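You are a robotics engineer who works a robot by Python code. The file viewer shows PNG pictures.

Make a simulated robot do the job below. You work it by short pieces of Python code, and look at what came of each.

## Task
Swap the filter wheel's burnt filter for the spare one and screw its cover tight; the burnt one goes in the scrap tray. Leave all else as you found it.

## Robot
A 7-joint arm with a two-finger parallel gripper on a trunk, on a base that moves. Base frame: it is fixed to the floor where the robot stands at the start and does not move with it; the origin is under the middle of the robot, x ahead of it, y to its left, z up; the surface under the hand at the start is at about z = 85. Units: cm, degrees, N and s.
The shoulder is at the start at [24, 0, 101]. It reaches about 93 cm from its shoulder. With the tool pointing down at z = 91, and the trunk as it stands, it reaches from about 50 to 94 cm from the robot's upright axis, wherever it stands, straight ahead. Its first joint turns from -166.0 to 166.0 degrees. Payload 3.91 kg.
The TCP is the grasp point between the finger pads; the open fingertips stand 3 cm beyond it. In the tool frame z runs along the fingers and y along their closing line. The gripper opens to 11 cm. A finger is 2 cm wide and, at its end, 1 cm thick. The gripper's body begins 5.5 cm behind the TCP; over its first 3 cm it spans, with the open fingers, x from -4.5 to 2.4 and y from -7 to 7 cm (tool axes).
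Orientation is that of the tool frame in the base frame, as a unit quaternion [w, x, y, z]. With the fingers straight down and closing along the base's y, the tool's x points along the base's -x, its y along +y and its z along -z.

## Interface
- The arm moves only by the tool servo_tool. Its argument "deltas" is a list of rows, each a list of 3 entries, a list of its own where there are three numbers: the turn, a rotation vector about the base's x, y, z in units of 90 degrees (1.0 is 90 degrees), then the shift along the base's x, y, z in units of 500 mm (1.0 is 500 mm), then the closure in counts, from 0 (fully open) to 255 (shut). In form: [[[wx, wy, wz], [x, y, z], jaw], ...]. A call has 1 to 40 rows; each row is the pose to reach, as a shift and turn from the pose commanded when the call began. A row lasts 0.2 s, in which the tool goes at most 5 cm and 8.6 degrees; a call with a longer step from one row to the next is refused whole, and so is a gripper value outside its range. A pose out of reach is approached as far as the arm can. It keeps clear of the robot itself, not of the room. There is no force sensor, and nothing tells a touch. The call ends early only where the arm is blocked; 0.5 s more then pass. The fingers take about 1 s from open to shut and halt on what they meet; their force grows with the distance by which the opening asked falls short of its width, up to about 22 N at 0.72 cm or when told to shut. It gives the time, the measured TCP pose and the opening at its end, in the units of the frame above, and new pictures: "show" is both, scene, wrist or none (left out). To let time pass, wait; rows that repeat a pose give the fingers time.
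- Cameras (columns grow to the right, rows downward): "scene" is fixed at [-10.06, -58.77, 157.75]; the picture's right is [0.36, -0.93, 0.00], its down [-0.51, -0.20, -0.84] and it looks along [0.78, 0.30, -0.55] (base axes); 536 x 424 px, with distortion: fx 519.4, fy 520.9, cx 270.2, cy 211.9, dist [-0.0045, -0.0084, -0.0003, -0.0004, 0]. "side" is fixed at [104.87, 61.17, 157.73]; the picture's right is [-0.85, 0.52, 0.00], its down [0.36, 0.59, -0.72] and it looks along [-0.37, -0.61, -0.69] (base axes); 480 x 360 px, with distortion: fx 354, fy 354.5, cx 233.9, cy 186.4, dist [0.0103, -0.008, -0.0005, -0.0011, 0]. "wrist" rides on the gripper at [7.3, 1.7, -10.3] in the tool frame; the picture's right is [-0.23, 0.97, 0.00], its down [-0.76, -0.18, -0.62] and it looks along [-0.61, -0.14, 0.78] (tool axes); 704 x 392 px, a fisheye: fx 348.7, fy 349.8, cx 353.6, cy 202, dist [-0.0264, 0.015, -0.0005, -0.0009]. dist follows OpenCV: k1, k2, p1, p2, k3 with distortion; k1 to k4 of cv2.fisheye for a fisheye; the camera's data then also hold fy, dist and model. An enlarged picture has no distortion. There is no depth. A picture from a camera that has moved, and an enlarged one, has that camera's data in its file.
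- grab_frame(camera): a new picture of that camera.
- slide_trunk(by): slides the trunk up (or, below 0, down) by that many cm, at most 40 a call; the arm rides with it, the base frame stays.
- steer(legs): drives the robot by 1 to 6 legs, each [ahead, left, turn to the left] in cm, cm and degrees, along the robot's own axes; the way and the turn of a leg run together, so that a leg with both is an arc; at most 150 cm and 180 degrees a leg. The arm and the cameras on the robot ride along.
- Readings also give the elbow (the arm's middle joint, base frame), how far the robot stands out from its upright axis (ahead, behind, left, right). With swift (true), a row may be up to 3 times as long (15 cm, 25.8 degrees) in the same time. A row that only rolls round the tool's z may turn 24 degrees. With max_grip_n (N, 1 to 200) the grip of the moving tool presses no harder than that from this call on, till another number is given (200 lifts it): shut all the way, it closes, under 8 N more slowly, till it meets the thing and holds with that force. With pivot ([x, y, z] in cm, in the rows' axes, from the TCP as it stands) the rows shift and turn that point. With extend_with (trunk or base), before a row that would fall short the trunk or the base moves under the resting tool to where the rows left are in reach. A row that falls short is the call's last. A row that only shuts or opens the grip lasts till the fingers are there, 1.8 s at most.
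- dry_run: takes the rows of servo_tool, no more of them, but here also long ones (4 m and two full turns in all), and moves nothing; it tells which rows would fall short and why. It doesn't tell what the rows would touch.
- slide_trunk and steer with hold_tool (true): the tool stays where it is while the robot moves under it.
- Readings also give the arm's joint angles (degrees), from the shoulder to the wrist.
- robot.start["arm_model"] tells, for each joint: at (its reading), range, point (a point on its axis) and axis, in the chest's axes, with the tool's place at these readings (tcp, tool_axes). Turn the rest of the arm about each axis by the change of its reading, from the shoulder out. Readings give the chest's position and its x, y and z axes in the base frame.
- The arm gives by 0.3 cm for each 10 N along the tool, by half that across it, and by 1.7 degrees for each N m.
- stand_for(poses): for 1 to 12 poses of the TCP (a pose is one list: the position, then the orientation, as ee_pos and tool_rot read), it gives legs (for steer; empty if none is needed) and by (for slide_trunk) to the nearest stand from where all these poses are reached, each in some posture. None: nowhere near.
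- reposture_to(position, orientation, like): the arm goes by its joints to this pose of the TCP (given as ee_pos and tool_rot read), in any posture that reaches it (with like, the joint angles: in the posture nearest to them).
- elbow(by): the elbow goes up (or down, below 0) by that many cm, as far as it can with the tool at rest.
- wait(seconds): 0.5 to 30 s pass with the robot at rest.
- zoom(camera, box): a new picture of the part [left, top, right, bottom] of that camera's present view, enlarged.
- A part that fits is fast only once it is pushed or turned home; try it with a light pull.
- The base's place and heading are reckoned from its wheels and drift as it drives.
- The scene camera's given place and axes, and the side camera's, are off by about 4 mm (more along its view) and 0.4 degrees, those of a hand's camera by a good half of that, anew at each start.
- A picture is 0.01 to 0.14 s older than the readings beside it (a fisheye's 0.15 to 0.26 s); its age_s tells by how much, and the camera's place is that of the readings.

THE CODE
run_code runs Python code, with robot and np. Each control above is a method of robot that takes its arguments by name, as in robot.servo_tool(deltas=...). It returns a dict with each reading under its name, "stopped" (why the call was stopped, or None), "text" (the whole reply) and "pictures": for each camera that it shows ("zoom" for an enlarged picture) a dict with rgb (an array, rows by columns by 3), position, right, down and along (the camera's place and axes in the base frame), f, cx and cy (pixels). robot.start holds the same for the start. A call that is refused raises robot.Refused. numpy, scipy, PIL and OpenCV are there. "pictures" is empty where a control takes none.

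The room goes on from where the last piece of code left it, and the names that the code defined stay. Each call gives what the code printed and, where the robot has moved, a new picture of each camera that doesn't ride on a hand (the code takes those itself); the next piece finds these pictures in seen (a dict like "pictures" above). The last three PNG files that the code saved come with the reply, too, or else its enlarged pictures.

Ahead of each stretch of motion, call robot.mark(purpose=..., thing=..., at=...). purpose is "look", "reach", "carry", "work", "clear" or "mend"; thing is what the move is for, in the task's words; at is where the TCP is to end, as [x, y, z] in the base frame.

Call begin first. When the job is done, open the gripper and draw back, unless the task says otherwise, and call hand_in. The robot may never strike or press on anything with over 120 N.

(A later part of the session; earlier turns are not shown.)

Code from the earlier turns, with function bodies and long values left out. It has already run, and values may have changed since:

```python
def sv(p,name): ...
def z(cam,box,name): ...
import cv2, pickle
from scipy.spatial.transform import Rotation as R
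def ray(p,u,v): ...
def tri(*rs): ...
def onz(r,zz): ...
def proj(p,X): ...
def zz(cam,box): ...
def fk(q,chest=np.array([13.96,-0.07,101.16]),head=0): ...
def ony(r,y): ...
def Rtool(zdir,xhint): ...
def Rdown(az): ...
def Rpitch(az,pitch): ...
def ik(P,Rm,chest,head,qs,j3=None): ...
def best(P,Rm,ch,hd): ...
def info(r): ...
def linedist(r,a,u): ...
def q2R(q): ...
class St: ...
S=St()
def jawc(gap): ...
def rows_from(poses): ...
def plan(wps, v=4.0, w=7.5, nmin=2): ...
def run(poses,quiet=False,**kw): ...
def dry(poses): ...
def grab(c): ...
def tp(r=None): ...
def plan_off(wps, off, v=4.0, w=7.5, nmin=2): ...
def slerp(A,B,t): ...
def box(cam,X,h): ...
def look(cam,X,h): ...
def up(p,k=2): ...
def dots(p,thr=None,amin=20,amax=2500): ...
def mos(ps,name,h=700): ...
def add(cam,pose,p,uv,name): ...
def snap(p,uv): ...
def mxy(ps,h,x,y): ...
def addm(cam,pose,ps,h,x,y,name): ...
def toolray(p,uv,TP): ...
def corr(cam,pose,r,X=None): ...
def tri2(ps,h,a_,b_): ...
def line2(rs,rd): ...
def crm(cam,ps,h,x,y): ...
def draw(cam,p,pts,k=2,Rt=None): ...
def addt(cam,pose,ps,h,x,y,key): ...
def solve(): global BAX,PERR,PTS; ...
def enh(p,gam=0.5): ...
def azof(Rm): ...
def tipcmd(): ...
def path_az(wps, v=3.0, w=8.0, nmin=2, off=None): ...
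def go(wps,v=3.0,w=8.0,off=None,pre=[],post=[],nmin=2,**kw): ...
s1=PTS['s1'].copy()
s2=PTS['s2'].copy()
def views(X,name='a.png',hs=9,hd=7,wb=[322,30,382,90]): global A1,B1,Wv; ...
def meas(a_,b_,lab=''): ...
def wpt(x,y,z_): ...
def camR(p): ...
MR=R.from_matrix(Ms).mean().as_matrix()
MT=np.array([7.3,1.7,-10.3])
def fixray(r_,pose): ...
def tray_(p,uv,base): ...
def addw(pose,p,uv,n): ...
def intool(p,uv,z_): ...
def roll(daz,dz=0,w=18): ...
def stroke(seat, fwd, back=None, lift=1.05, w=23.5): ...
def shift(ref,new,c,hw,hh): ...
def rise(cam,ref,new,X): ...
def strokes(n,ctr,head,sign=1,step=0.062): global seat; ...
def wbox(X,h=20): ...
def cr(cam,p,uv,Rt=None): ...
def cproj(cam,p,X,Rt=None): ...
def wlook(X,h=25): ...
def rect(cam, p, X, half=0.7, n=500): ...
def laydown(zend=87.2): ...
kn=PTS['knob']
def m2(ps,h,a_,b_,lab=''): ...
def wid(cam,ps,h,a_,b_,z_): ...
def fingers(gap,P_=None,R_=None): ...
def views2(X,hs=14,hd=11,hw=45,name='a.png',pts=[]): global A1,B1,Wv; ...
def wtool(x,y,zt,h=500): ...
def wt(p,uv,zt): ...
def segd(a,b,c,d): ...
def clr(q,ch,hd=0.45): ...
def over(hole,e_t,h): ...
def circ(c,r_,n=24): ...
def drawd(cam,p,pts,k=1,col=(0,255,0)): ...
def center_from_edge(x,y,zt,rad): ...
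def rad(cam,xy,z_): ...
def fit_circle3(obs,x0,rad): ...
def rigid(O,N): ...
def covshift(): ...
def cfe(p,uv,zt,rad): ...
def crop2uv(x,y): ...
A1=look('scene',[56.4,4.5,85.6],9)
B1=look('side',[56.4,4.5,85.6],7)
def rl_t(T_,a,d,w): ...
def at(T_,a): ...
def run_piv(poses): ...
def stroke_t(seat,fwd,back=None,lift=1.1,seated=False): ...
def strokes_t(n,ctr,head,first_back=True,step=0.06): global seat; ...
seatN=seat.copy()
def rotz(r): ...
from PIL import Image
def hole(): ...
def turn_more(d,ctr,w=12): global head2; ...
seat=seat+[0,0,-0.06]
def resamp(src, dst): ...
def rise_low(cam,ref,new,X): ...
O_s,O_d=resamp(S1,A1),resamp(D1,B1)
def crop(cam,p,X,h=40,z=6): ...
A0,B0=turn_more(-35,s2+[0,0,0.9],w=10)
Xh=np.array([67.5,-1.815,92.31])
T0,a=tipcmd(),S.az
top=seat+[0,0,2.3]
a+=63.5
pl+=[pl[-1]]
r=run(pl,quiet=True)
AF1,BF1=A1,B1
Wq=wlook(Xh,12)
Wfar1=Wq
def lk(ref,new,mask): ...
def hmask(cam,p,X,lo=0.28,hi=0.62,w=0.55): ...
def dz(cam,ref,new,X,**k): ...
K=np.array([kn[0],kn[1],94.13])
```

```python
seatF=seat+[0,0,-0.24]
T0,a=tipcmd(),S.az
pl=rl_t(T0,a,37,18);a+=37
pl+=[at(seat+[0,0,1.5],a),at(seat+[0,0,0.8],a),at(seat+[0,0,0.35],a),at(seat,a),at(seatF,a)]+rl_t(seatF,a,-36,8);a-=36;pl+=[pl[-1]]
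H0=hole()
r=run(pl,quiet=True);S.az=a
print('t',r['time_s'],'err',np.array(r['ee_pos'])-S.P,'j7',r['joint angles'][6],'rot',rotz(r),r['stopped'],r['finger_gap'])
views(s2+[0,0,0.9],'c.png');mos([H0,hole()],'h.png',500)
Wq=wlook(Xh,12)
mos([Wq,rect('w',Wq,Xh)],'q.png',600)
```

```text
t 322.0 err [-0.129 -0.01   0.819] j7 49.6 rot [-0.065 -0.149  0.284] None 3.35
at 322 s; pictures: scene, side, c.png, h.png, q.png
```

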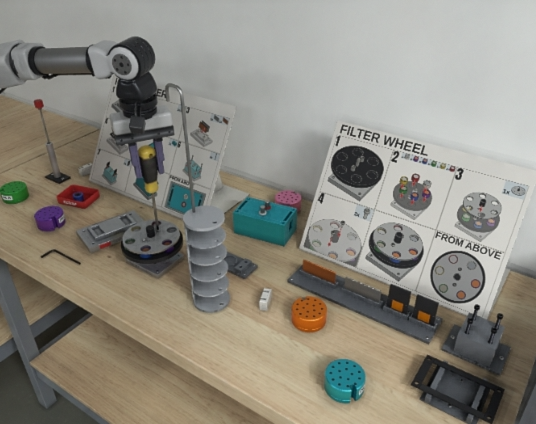

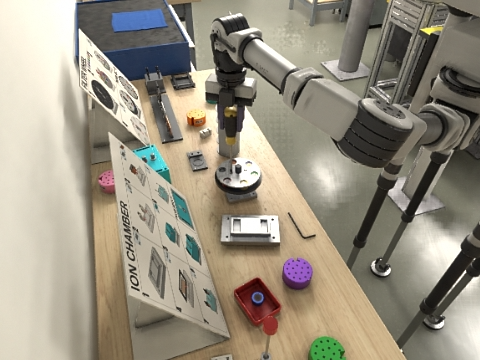

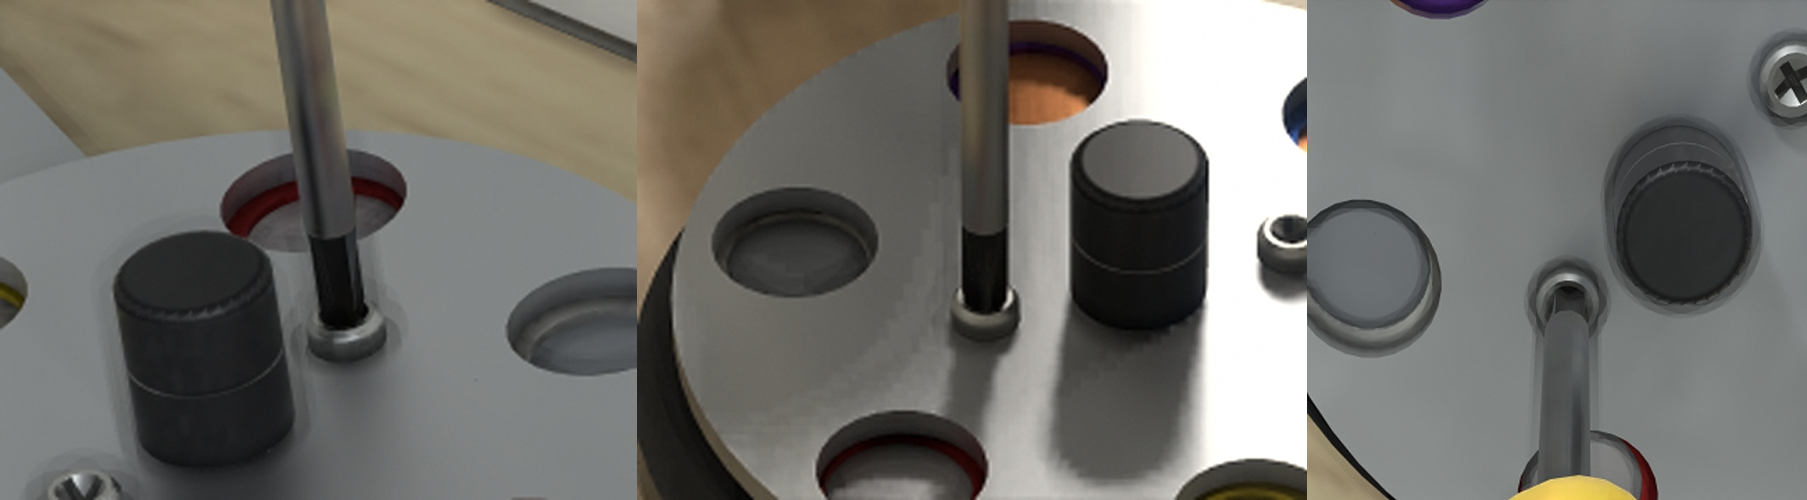

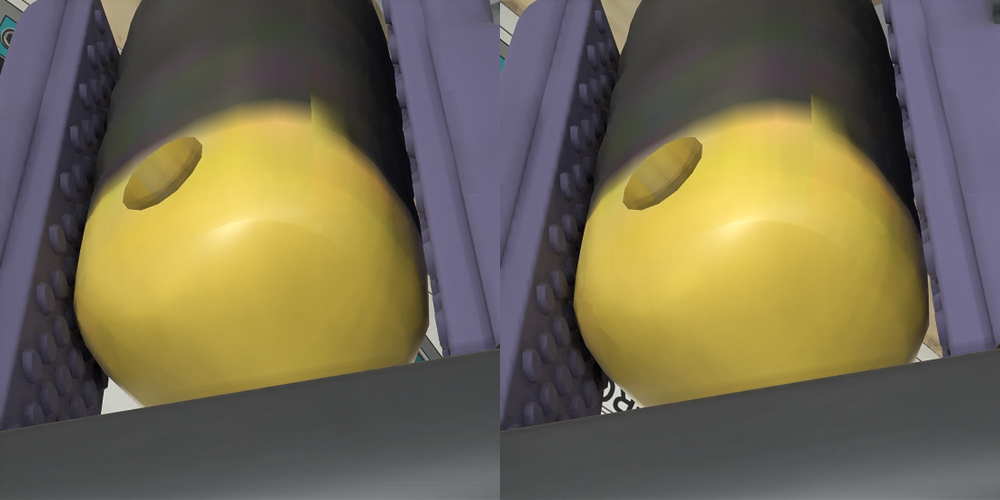

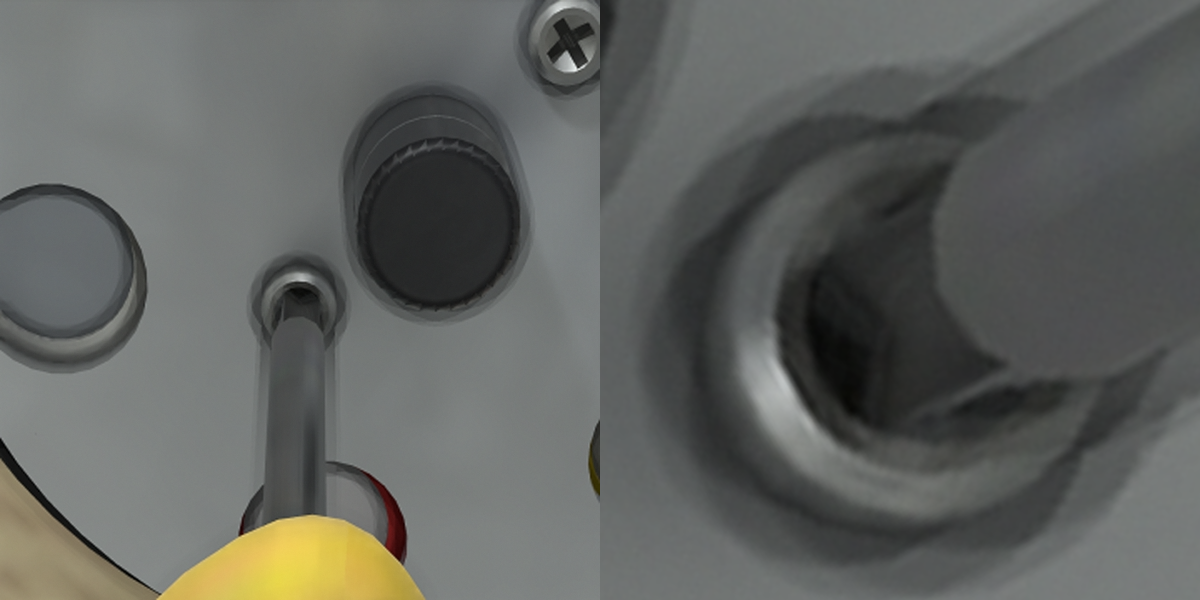

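```python
robot.mark(purpose="reach",thing="near screw of the filter wheel's cover",at=list(map(float,at(seatN,-38)[0])))
T0,a=tipcmd(),S.az
run([at(T0+[0,0,0.7],a),at(T0+[0,0,1.6],a),at(T0+[0,0,2.7],a+4),at(np.array([67.3,-1.76,94.7]),a+11)]+[at(np.array([67.1,-1.7,94.9]),a+15)]*2);S.az=a+15
views(s2+[0,0,0.9],'c.png');AF3,BF3=A1,B1
Wq=wlook(Xh,12);Wfar2=Wq
mos([rect('w',Wfar1,Xh),rect('w',Wq,Xh)],'q.png',600)
mos([crop('s',AF1,Xh),crop('s',A1,Xh),crop('d',BF1,Xh),crop('d',B1,Xh)],'cmp3.png',480)
print(rise('s',AF1,A1,Xh),rise('d',BF1,B1,Xh),rise_low('s',AF1,A1,Xh),rise_low('d',BF1,B1,Xh))
```

```text
t 323.4 pos [66.74, -2.16, 112.64] rot [0.001, -0.485, 0.875, -0.002] gap 3.35 stop None
  q [-13.0, 112.3, 80.0, 95.3, 67.0, 97.0, 35.9] elbow [61.08, 33.33, 127.14] chest [18.17, 29.45, 113.1] base [4.12, 29.44, -0.5]
  err [-0.144  0.112  0.09 ] [-0.145 -0.211 -0.002]
(np.float64(0.001513258902925666), np.float32(0.908515)) (np.float64(-0.0006533630394919909), np.float32(0.964712)) (np.float64(-0.0016), array([0.14, 0.07]), 0.983) (np.float64(-0.0001), array([-0.04,  0.  ]), 0.987)
at 323 s; pictures: scene, side, c.png, q.png, cmp3.png
```

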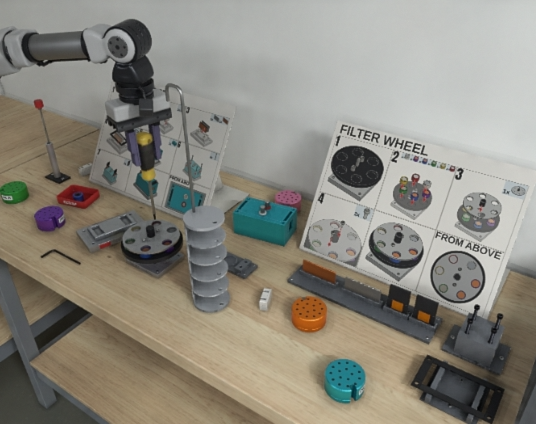

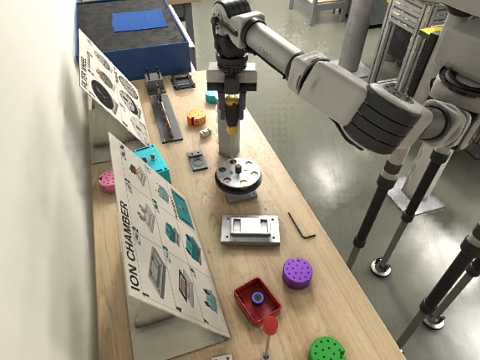

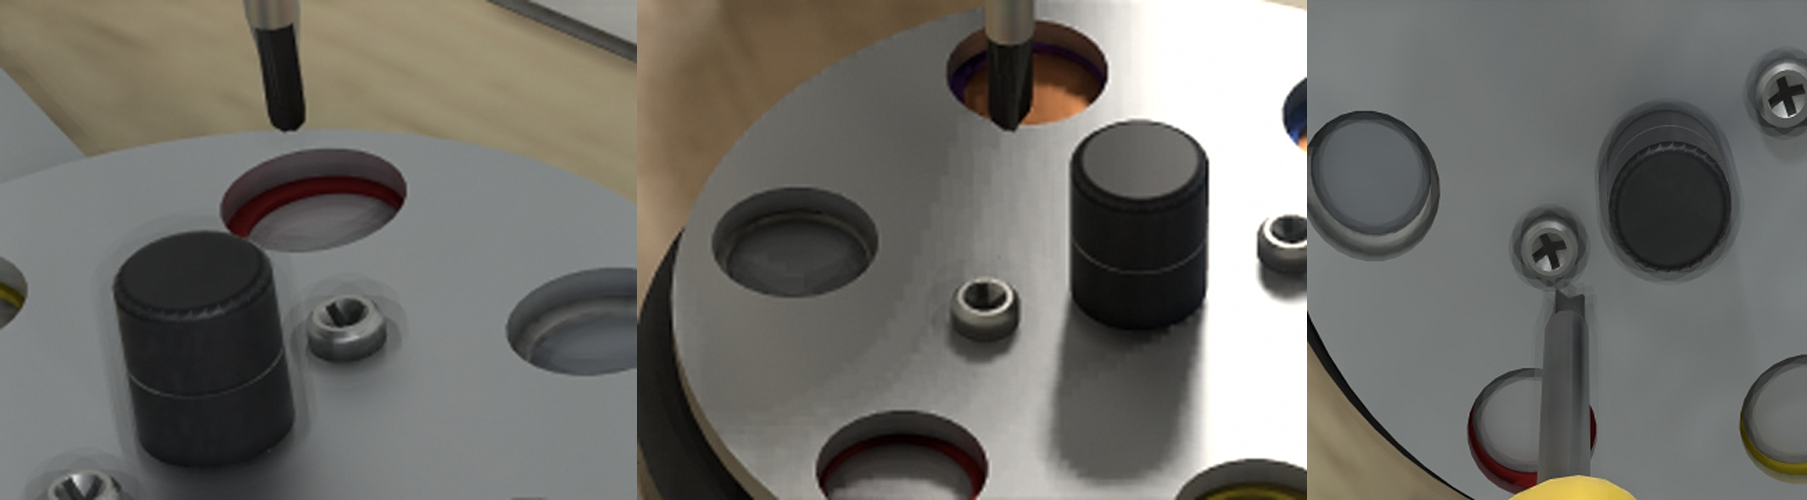

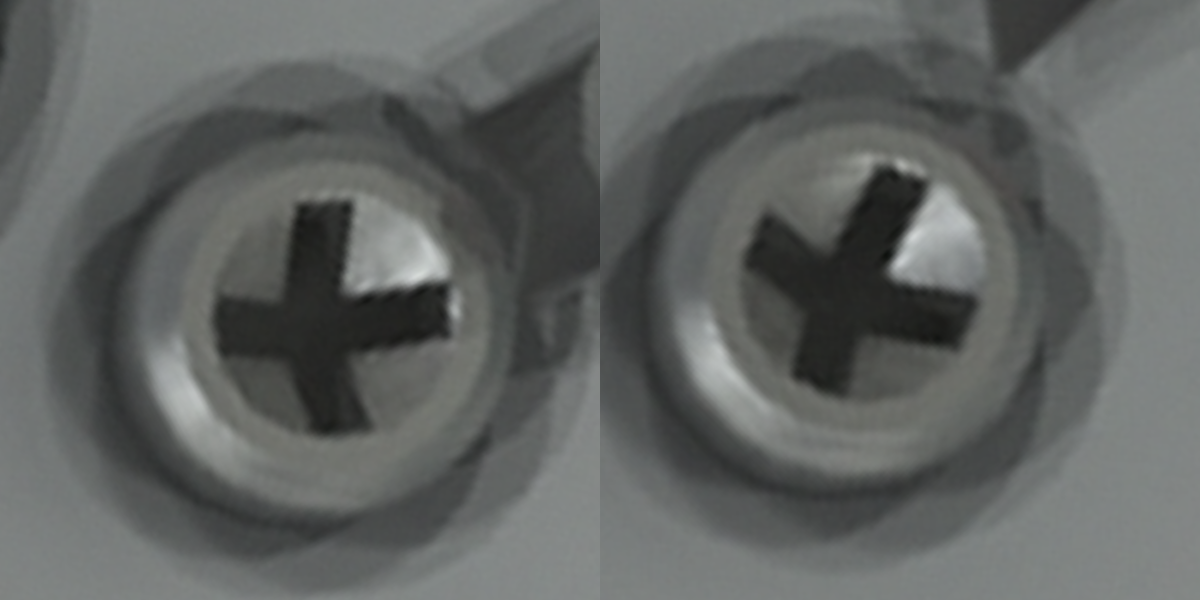

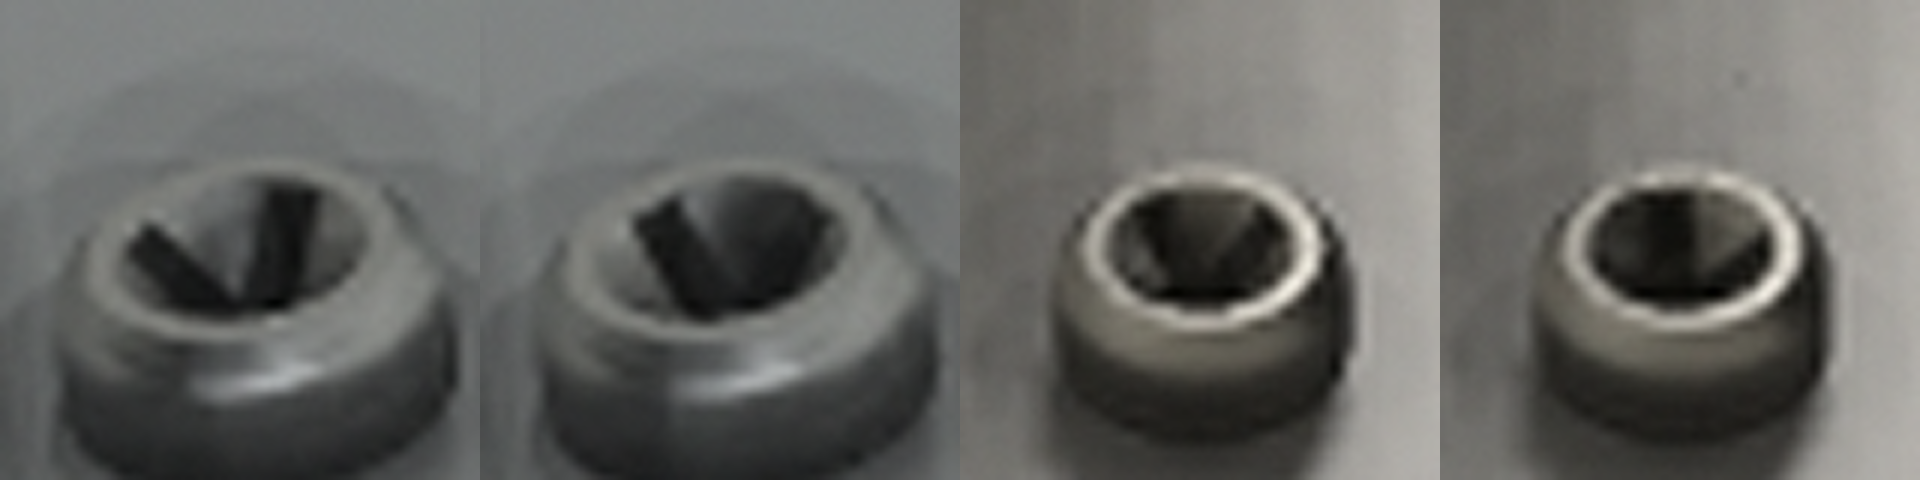

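```python
topN=seatN+[0,0,1.6]
pl,a=path_az([([65.6,-0.6,94.95],-92,255),([63.7,-0.75,94.5],-64,255),(topN,-44,255)],v=1.2,w=8)
pl+=rl_t(topN,a,52-a,18);a=52;pl+=[pl[-1]]
r=run(pl);S.az=a
Xn=np.array([63.435,-0.83,92.32])
views(s1+[0,0,0.9],'c.png');AN0,BN0=A1,B1
Wq=wlook(Xn,12);Wn0=Wq
mos([Wq,rect('w',Wq,Xn)],'q.png',600)
FR=[]
def keep(lab): FR.append(dict(lab=lab,pic=grab('wrist'),P=S.P.copy(),R=S.R.copy(),az=S.az,last=S.last,hole=hole(),A=A1,B=B1))
keep('top')
```

```text
t 327.6 pos [63.65, -0.39, 110.96] rot [0.001, 0.898, 0.439, 0.002] gap 3.35 stop None
  q [-16.9, 111.3, 78.3, 104.0, 66.6, 95.5, -143.1] elbow [61.23, 35.7, 126.58] chest [18.11, 29.47, 112.98] base [4.12, 29.44, -0.5]
  err [-0.026 -0.09   0.104] [-0.003 -0.256  0.105]
at 328 s; pictures: scene, side, c.png, q.png
```

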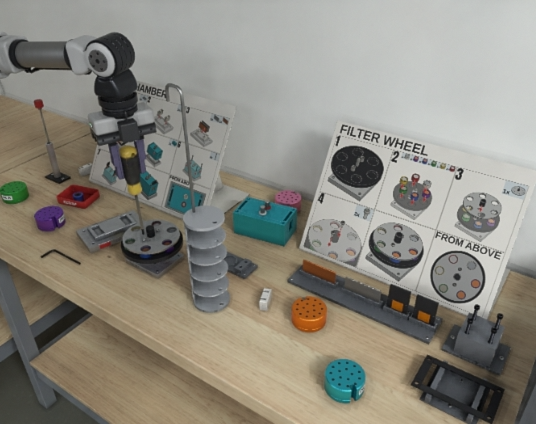

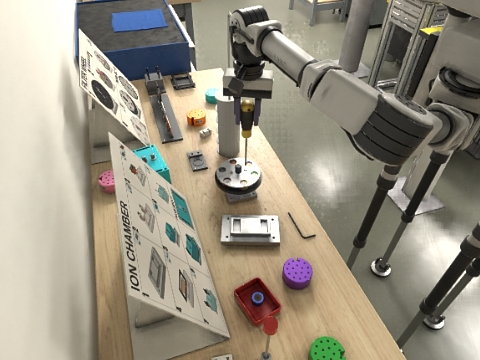

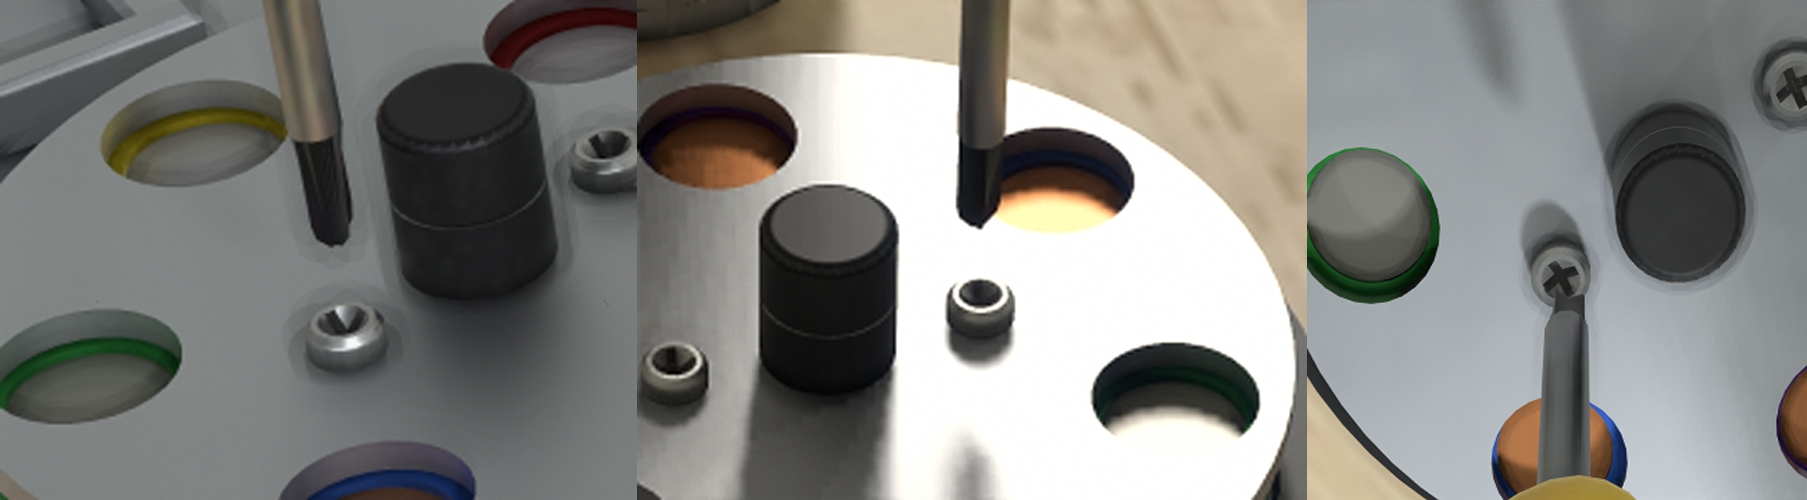

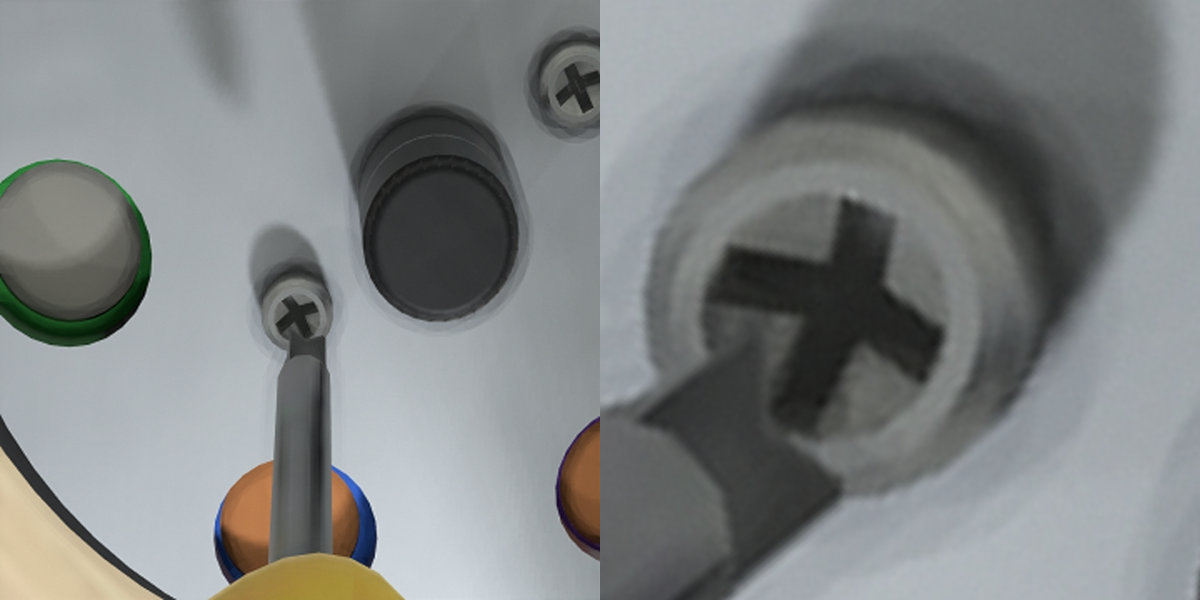

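```python
robot.mark(purpose="work",thing="near screw of the filter wheel's cover",at=list(map(float,at(seatN,52)[0])))
seat=np.array([63.41,-0.84,91.28]);a=S.az
run([at(seatN+[0,0,0.8],a),at(seatN+[0,0,0.25],a),at(seatN+[0,0,-0.1],a),at(seat,a)]+rl_t(seat,a,-50,14)+[at(seat,a-50)],quiet=True);S.az=a-50
def rep(lab):
    r=S.last;views(s1+[0,0,0.9],'c.png');keep(lab)
    print(lab,'t',r['time_s'],'az',S.az,'err',np.array(r['ee_pos'])-S.P,'j7',r['joint angles'][6],'rot',rotz(r),r['stopped'])
    print('    ',dz('s',AN0,A1,Xn,lo=0.33,hi=0.62),dz('d',BN0,B1,Xn,lo=0.45,hi=0.85,w=0.7))
def step(d,lab='',w=12):
    pl=rl_t(seat,S.az,d,w);pl+=[pl[-1]];run(pl,quiet=True);S.az+=d;rep(lab)
rep('50')
step(-45,'95')
m,v=hmask('s',AN0,Xn,lo=0.33,hi=0.62);t=AN0['rgb'].copy();t[m]=t[m]//2+np.array([100,0,0],np.uint8)
m,v=hmask('d',BN0,Xn,lo=0.45,hi=0.85,w=0.7);u=BN0['rgb'].copy();u[m]=u[m]//2+np.array([100,0,0],np.uint8)
mos([crop('s',dict(AN0,rgb=t),Xn,50),crop('d',dict(BN0,rgb=u),Xn,50)],'mk.png',400)
```

```text
50 t 329.7 az 2 err [-0.125 -0.001  0.73 ] j7 -94.9 rot [-0.111 -0.231  0.062] None
     (-0.0144, array([0.01, 0.89]), 4.2) (-0.0048, array([0. , 0.2]), 2.8)
95 t 331.2 az -43 err [-0.101 -0.089  0.6  ] j7 -50.8 rot [ 0.171 -0.191  0.078] None
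     (-0.0152, array([0.27, 0.9 ]), 5.0) (-0.0158, array([-0.1 ,  0.65]), 2.9)
at 331 s; pictures: scene, side, c.png, mk.png
```

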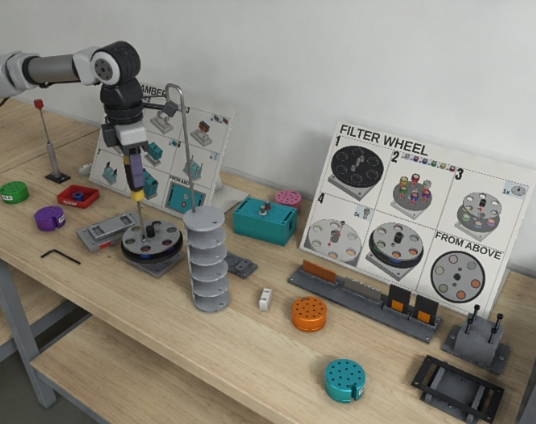

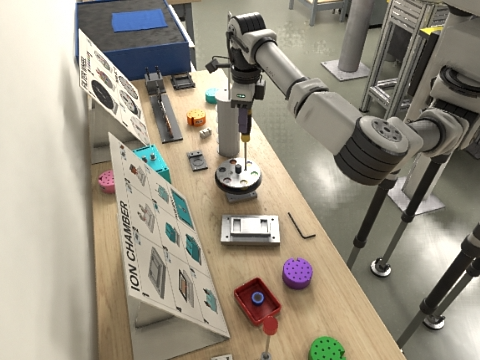

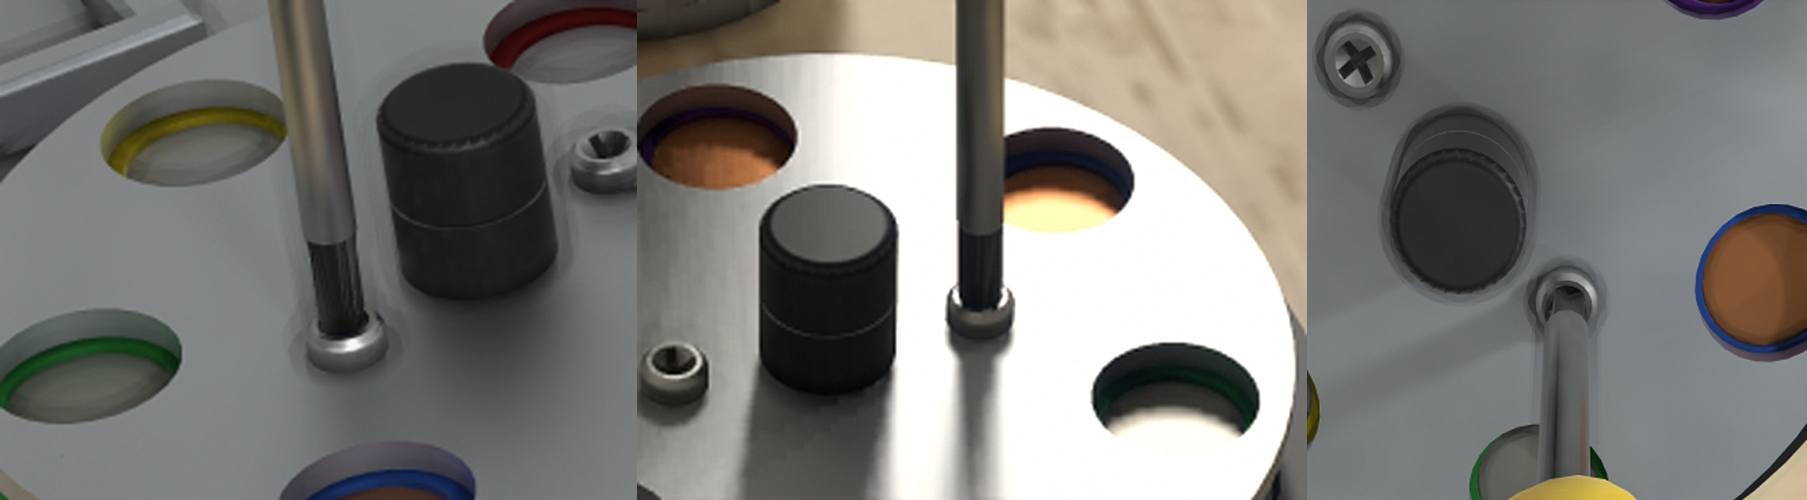

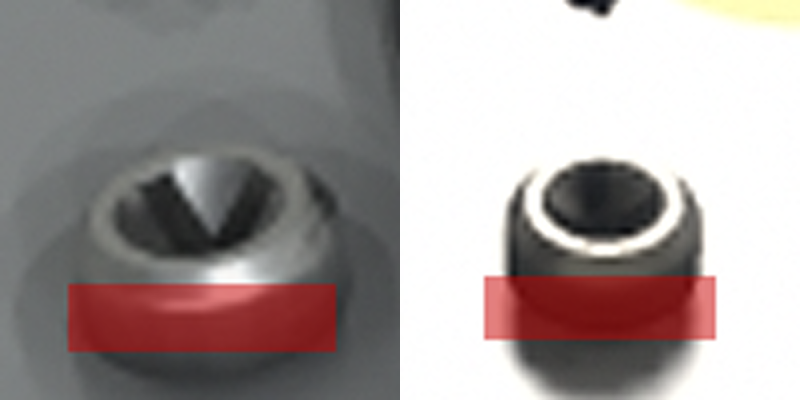

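```python
from scipy.optimize import least_squares
p=FR[0]['pic'];print({k:v for k,v in p.items() if k!='rgb'})
Kf=np.array([[348.7,0,353.6],[0,349.8,202],[0,0,1]]);Df=np.array([-0.0264,0.015,-0.0005,-0.0009])
def campose(f):
    Rc=f['R']@R.from_rotvec(BAX[3:6]).as_matrix()@MR;return f['P']+[0,0,0.1]+f['R']@(MT+BAX[:3]),Rc
gm=np.zeros((392,704),np.uint8)
cv2.fillPoly(gm,[np.array([[30,0],[674,0],[703,50],[703,330],[640,330],[585,200],[465,215],[425,105],[385,105],[375,85],[335,85],[315,125],[275,130],[225,250],[125,270],[90,391],[25,391],[0,340],[0,50]])],255)
ORG=np.array([64.,0.]);SC=14.;N_=1000
def topview(f,z=85.0):
    o,Rc=campose(f);g=np.arange(N_)
    X,Y=np.meshgrid(ORG[0]+(g-N_/2)/SC,ORG[1]-(g-N_/2)/SC)
    V=(np.stack([X,Y,np.full_like(X,z)],-1)-o)@Rc
    rr=np.hypot(V[...,0],V[...,1]);th=np.arctan2(rr,V[...,2]);td=th*(1+Df[0]*th**2+Df[1]*th**4+Df[2]*th**6+Df[3]*th**8)
    u=(Kf[0,0]*td*V[...,0]/rr+Kf[0,2]).astype(np.float32);v=(Kf[1,1]*td*V[...,1]/rr+Kf[1,2]).astype(np.float32)
    im=cv2.remap(cv2.cvtColor(f['pic']['rgb'],cv2.COLOR_RGB2GRAY),u,v,cv2.INTER_CUBIC);m=cv2.remap(gm,u,v,cv2.INTER_NEAREST);m[th>1.15]=0
    return im,m
def twist(f0,f1,show=None):
    i0,m0=topview(f0);i1,m1=topview(f1);m=cv2.erode(m0&m1,np.ones((25,25),np.uint8))
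    hp=lambda i:np.clip(128+4*(cv2.GaussianBlur(i.astype(np.float32),(0,0),1)-cv2.GaussianBlur(i.astype(np.float32),(0,0),5)),0,255).astype(np.uint8)
    h0,h1=hp(i0),hp(i1)
    p0=cv2.goodFeaturesToTrack(h0,1200,0.003,7,mask=m,blockSize=11)
    p1,st,_=cv2.calcOpticalFlowPyrLK(h0,h1,p0,None,winSize=(21,21),maxLevel=2);pb,st2,_=cv2.calcOpticalFlowPyrLK(h1,h0,p1,None,winSize=(21,21),maxLevel=2)
    ok=(st[:,0]==1)&(st2[:,0]==1)&(np.linalg.norm(pb-p0,axis=2)[:,0]<0.3);p0=p0[ok,0];p1=p1[ok,0]
    W=lambda q:np.c_[ORG[0]+(q[:,0]-N_/2)/SC,ORG[1]-(q[:,1]-N_/2)/SC,np.full(len(q),85.)]
    o0,_=campose(f0);o1,_=campose(f1);d0=W(p0)-o0;d1=W(p1)-o1;d0/=np.linalg.norm(d0,axis=1)[:,None];d1/=np.linalg.norm(d1,axis=1)[:,None]
    b=o1-o0
    def res(x):
        e1=R.from_rotvec(x[:3]).apply(d1);bb=b+x[3:];n=np.cross(bb,d0);n/=np.linalg.norm(n,axis=1)[:,None]
        return np.concatenate([(n*e1).sum(1)*350,x[3:]/0.15*0.3,np.degrees(x[:2])/0.3*0.3])
    s=least_squares(res,np.zeros(6),loss='cauchy',f_scale=0.2,x_scale=[1e-3]*3+[0.05]*3)
    rs=res(s.x)[:len(d0)];inl=np.abs(rs)<0.4;C=np.linalg.inv(s.jac.T@s.jac)*np.std(rs[inl])**2
    if show: mos([np.dstack([h0,h1,h1])*(m[...,None]>0)],show,900)
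    return np.round(np.degrees(s.x[:3]),3),np.round(s.x[3:],2),'n',int(inl.sum()),len(d0),'sd',round(float(np.degrees(np.sqrt(C[2,2]))),3)
for i in range(len(FR)-1): print(FR[i]['lab'],FR[i+1]['lab'],twist(FR[i],FR[i+1],'tw.png'))
```

```text
{'position': array([ 69.64,   4.28, 121.24]), 'right': array([ 0.628, -0.778,  0.003]), 'down': array([-0.612, -0.491,  0.62 ]), 'along': array([-0.481, -0.391, -0.784]), 'f': 348.7, 'cx': 353.6, 'cy': 202.0, 'fy': 349.8, 'dist': array([-0.026,  0.015, -0.001, -0.001]), 'model': 'fisheye', 'age_s': 0.253}
top 50 (array([ 0.041, -0.146,  0.473]), array([ 0.04,  0.02, -0.02]), 'n', 2, 9, 'sd', 0.011)
50 95 (array([ 0.289,  0.218, -1.869]), array([-0.,  0., -0.]), 'n', 42, 50, 'sd', 0.101)
at 331 s; pictures: tw.png
```

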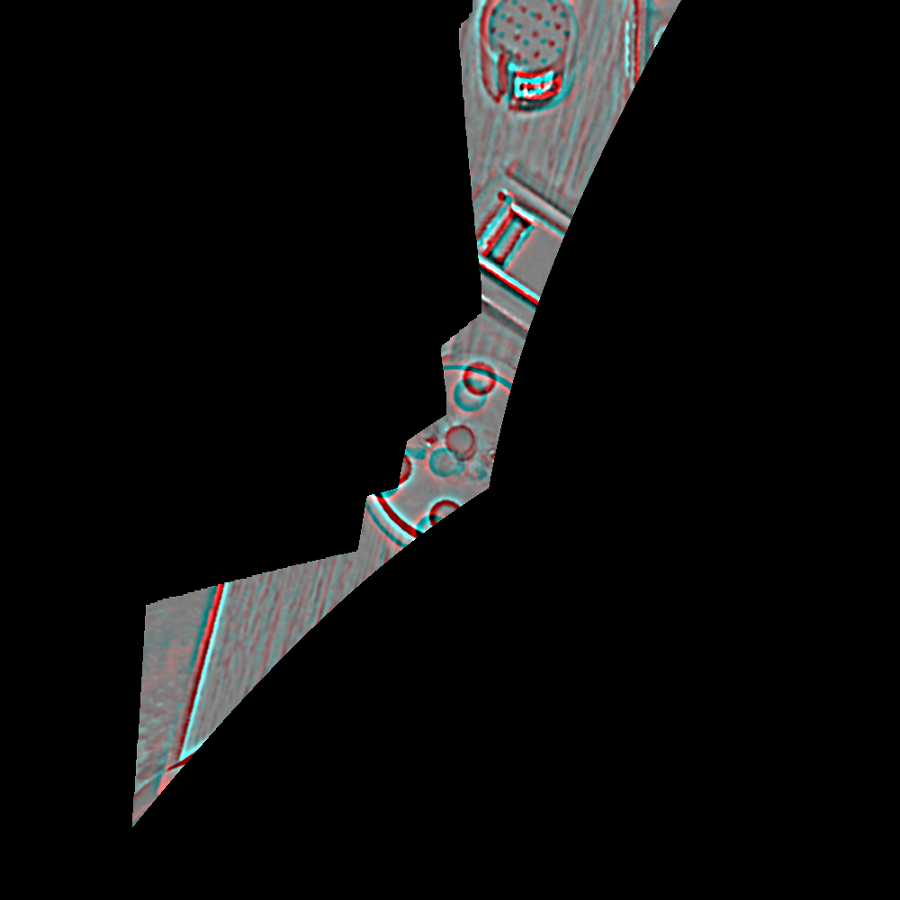

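```python
im=np.array(Image.open('h.png'));w_=im.shape[1]//2;L_,R_2={'rgb':im[:,:w_].copy()},{'rgb':im[:,w_:2*w_].copy()}
def hole_c(p):
    im=p['rgb'];s=500/im.shape[0];im=cv2.resize(im,None,fx=s,fy=s,interpolation=cv2.INTER_CUBIC)
    g=cv2.GaussianBlur(im[...,0].astype(np.float32),(0,0),1.0)
    from scipy.ndimage import map_coordinates
    c=np.array([162.,173.]);pts=[]
    for t in np.radians(np.arange(0,360,6)):
        e=np.array([48*np.cos(t),21*np.sin(t)]);e=R.from_euler('z',-42,degrees=True).as_matrix()[:2,:2]@e
        n=np.array([np.cos(t)/48,np.sin(t)/21]);n=R.from_euler('z',-42,degrees=True).as_matrix()[:2,:2]@n;n/=np.linalg.norm(n)
        s_=np.arange(-7,7.01,0.25);q=c+e+s_[:,None]*n;v=map_coordinates(g,[q[:,1],q[:,0]],order=3);d=np.gradient(v);k=d.argmax()
        pts.append((s_[k],d[k],*n))
    return np.array(pts)
def hole_shift(p0,p1):
    a,b=hole_c(p0),hole_c(p1);ok=(a[:,1]>1)&(b[:,1]>1)&(np.abs(a[:,0]-b[:,0])<4)
    return np.round(np.linalg.lstsq(a[ok,2:],(b-a)[ok,0],rcond=None)[0],2),int(ok.sum())
print('far firm turn',hole_shift(L_,R_2))
for f in FR: print(f['lab'],hole_shift(L_,f['hole']))
```

```text
far firm turn (array([ 0.09, -0.03]), 44)
top (array([ 0.03, -0.13]), 44)
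50 (array([0.14, 0.01]), 43)
95 (array([0.12, 0.07]), 43)
at 331 s; pictures: none, as the robot has not moved
```

```python
def rep(lab):
    r=S.last;views(s1+[0,0,0.9],'c.png');keep(lab);FR[-1]['wz']=zz('wrist',[262,0,458,112])
    print(lab,'t',r['time_s'],'az',S.az,'err',np.array(r['ee_pos'])-S.P,'j7',r['joint angles'][6],'rot',rotz(r),r['stopped'],'hole',hole_shift(L_,FR[-1]['hole']))
    print('    ',dz('s',AN0,A1,Xn,lo=0.25,hi=0.75),dz('d',BN0,B1,Xn,lo=0.25,hi=0.85,w=0.7))
step(-50,'145');step(-35,'180');step(-35,'215')
```

```text
145 t 332.9 az -93 err [-0.038  0.165  0.68 ] j7 -0.8 rot [-0.245 -0.075 -0.079] None hole (array([0.25, 0.05]), 34)
     (-0.0254, array([0.24, 1.53]), 9.4) (-0.0217, array([-0.02,  0.9 ]), 37.7)
180 t 334.1 az -128 err [-0.015  0.057  0.61 ] j7 33.1 rot [0.    0.    0.311] None hole (array([ 0.32, -0.15]), 43)
     (-0.0278, array([0.22, 1.69]), 9.2) (-0.0148, array([-0.1 ,  0.61]), 38.9)
215 t 335.2 az -163 err [-0.111  0.02   0.66 ] j7 67.5 rot [ 0.017 -0.113  0.492] None hole (array([ 0.15, -0.24]), 41)
     (-0.0283, array([0.14, 1.73]), 9.4) (-0.0275, array([-0.1 ,  1.14]), 37.2)
at 335 s; pictures: scene, side, c.png
```

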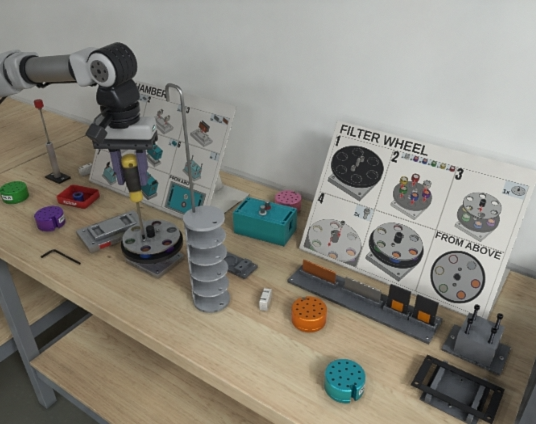

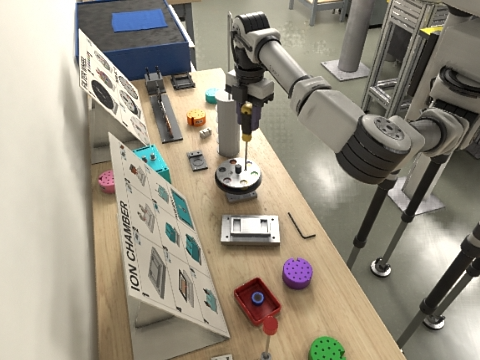

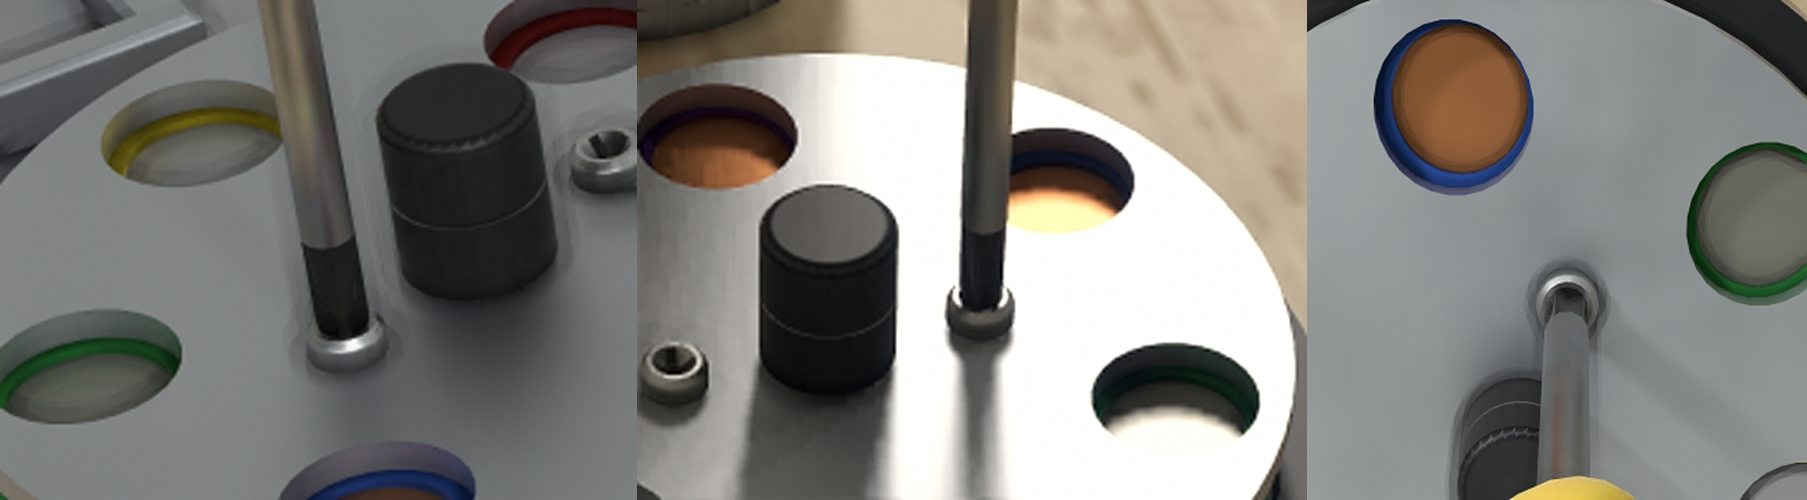

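```python
step(-30,'245',w=10)
mos([f['hole'] for f in FR[-3:]],'h.png',400)
```

```text
245 t 336.6 az -193 err [-0.068  0.052  0.6  ] j7 97.8 rot [0.    0.    0.484] None hole (array([-0.13, -0.29]), 35)
     (-0.0309, array([0.22, 1.88]), 8.3) (-0.0144, array([-0.01,  0.6 ]), 37.8)
at 337 s; pictures: scene, side, c.png, h.png
```

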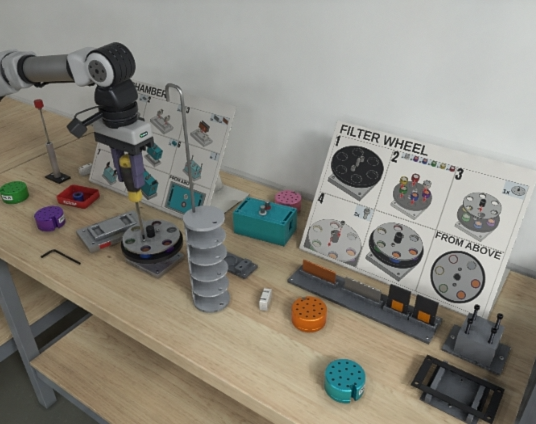

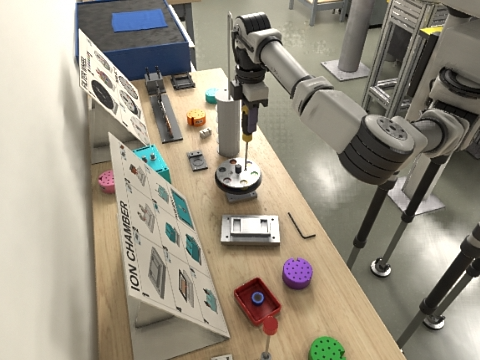

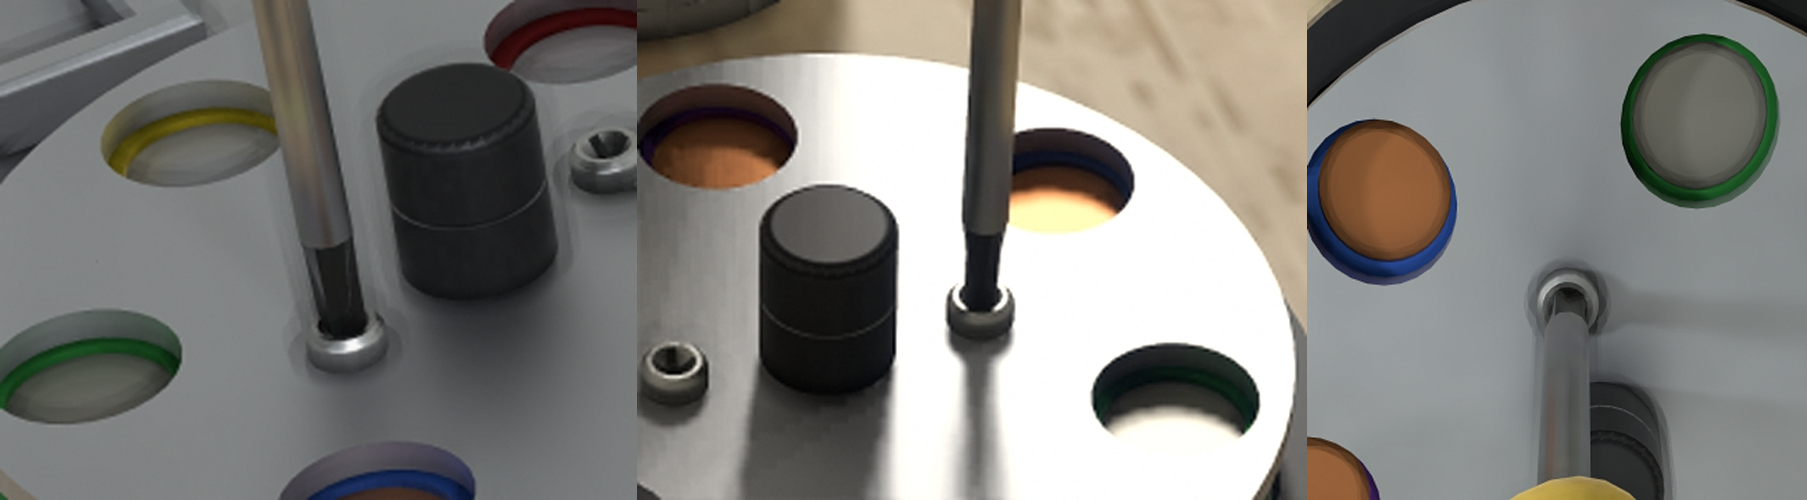

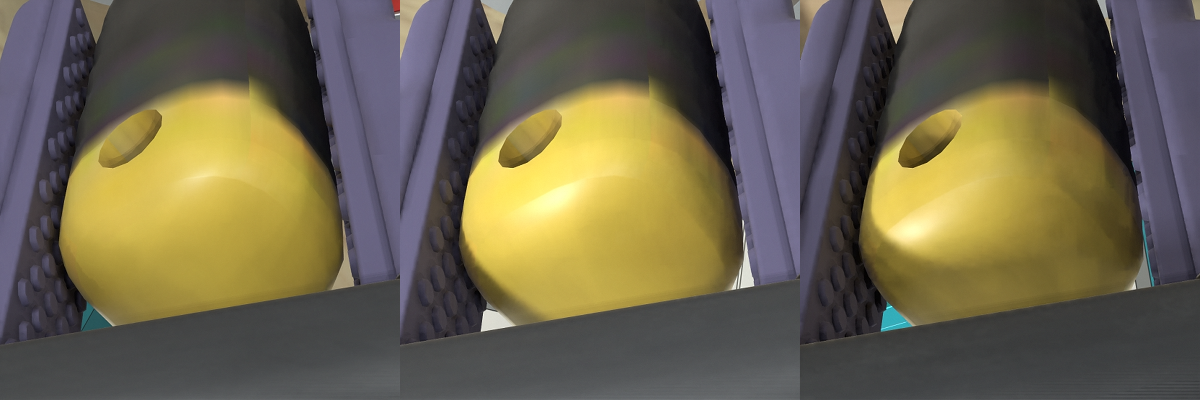

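```python
row1=np.hstack([crop('s',f['A'],Xn,32,7) for f in FR[-4:]]);row2=np.hstack([crop('d',f['B'],Xn,32,7) for f in FR[-4:]])
g=lambda im:(255*(im/255.)**0.6).astype(np.uint8)
Image.fromarray(g(np.vstack([row1,row2]))).save('rc.png')
Wq=wlook(Xn,12);mos([g(Wq['rgb']),g(rect('w',Wq,Xn))],'q.png',600)
```

```text
at 337 s; pictures: rc.png, q.png
```

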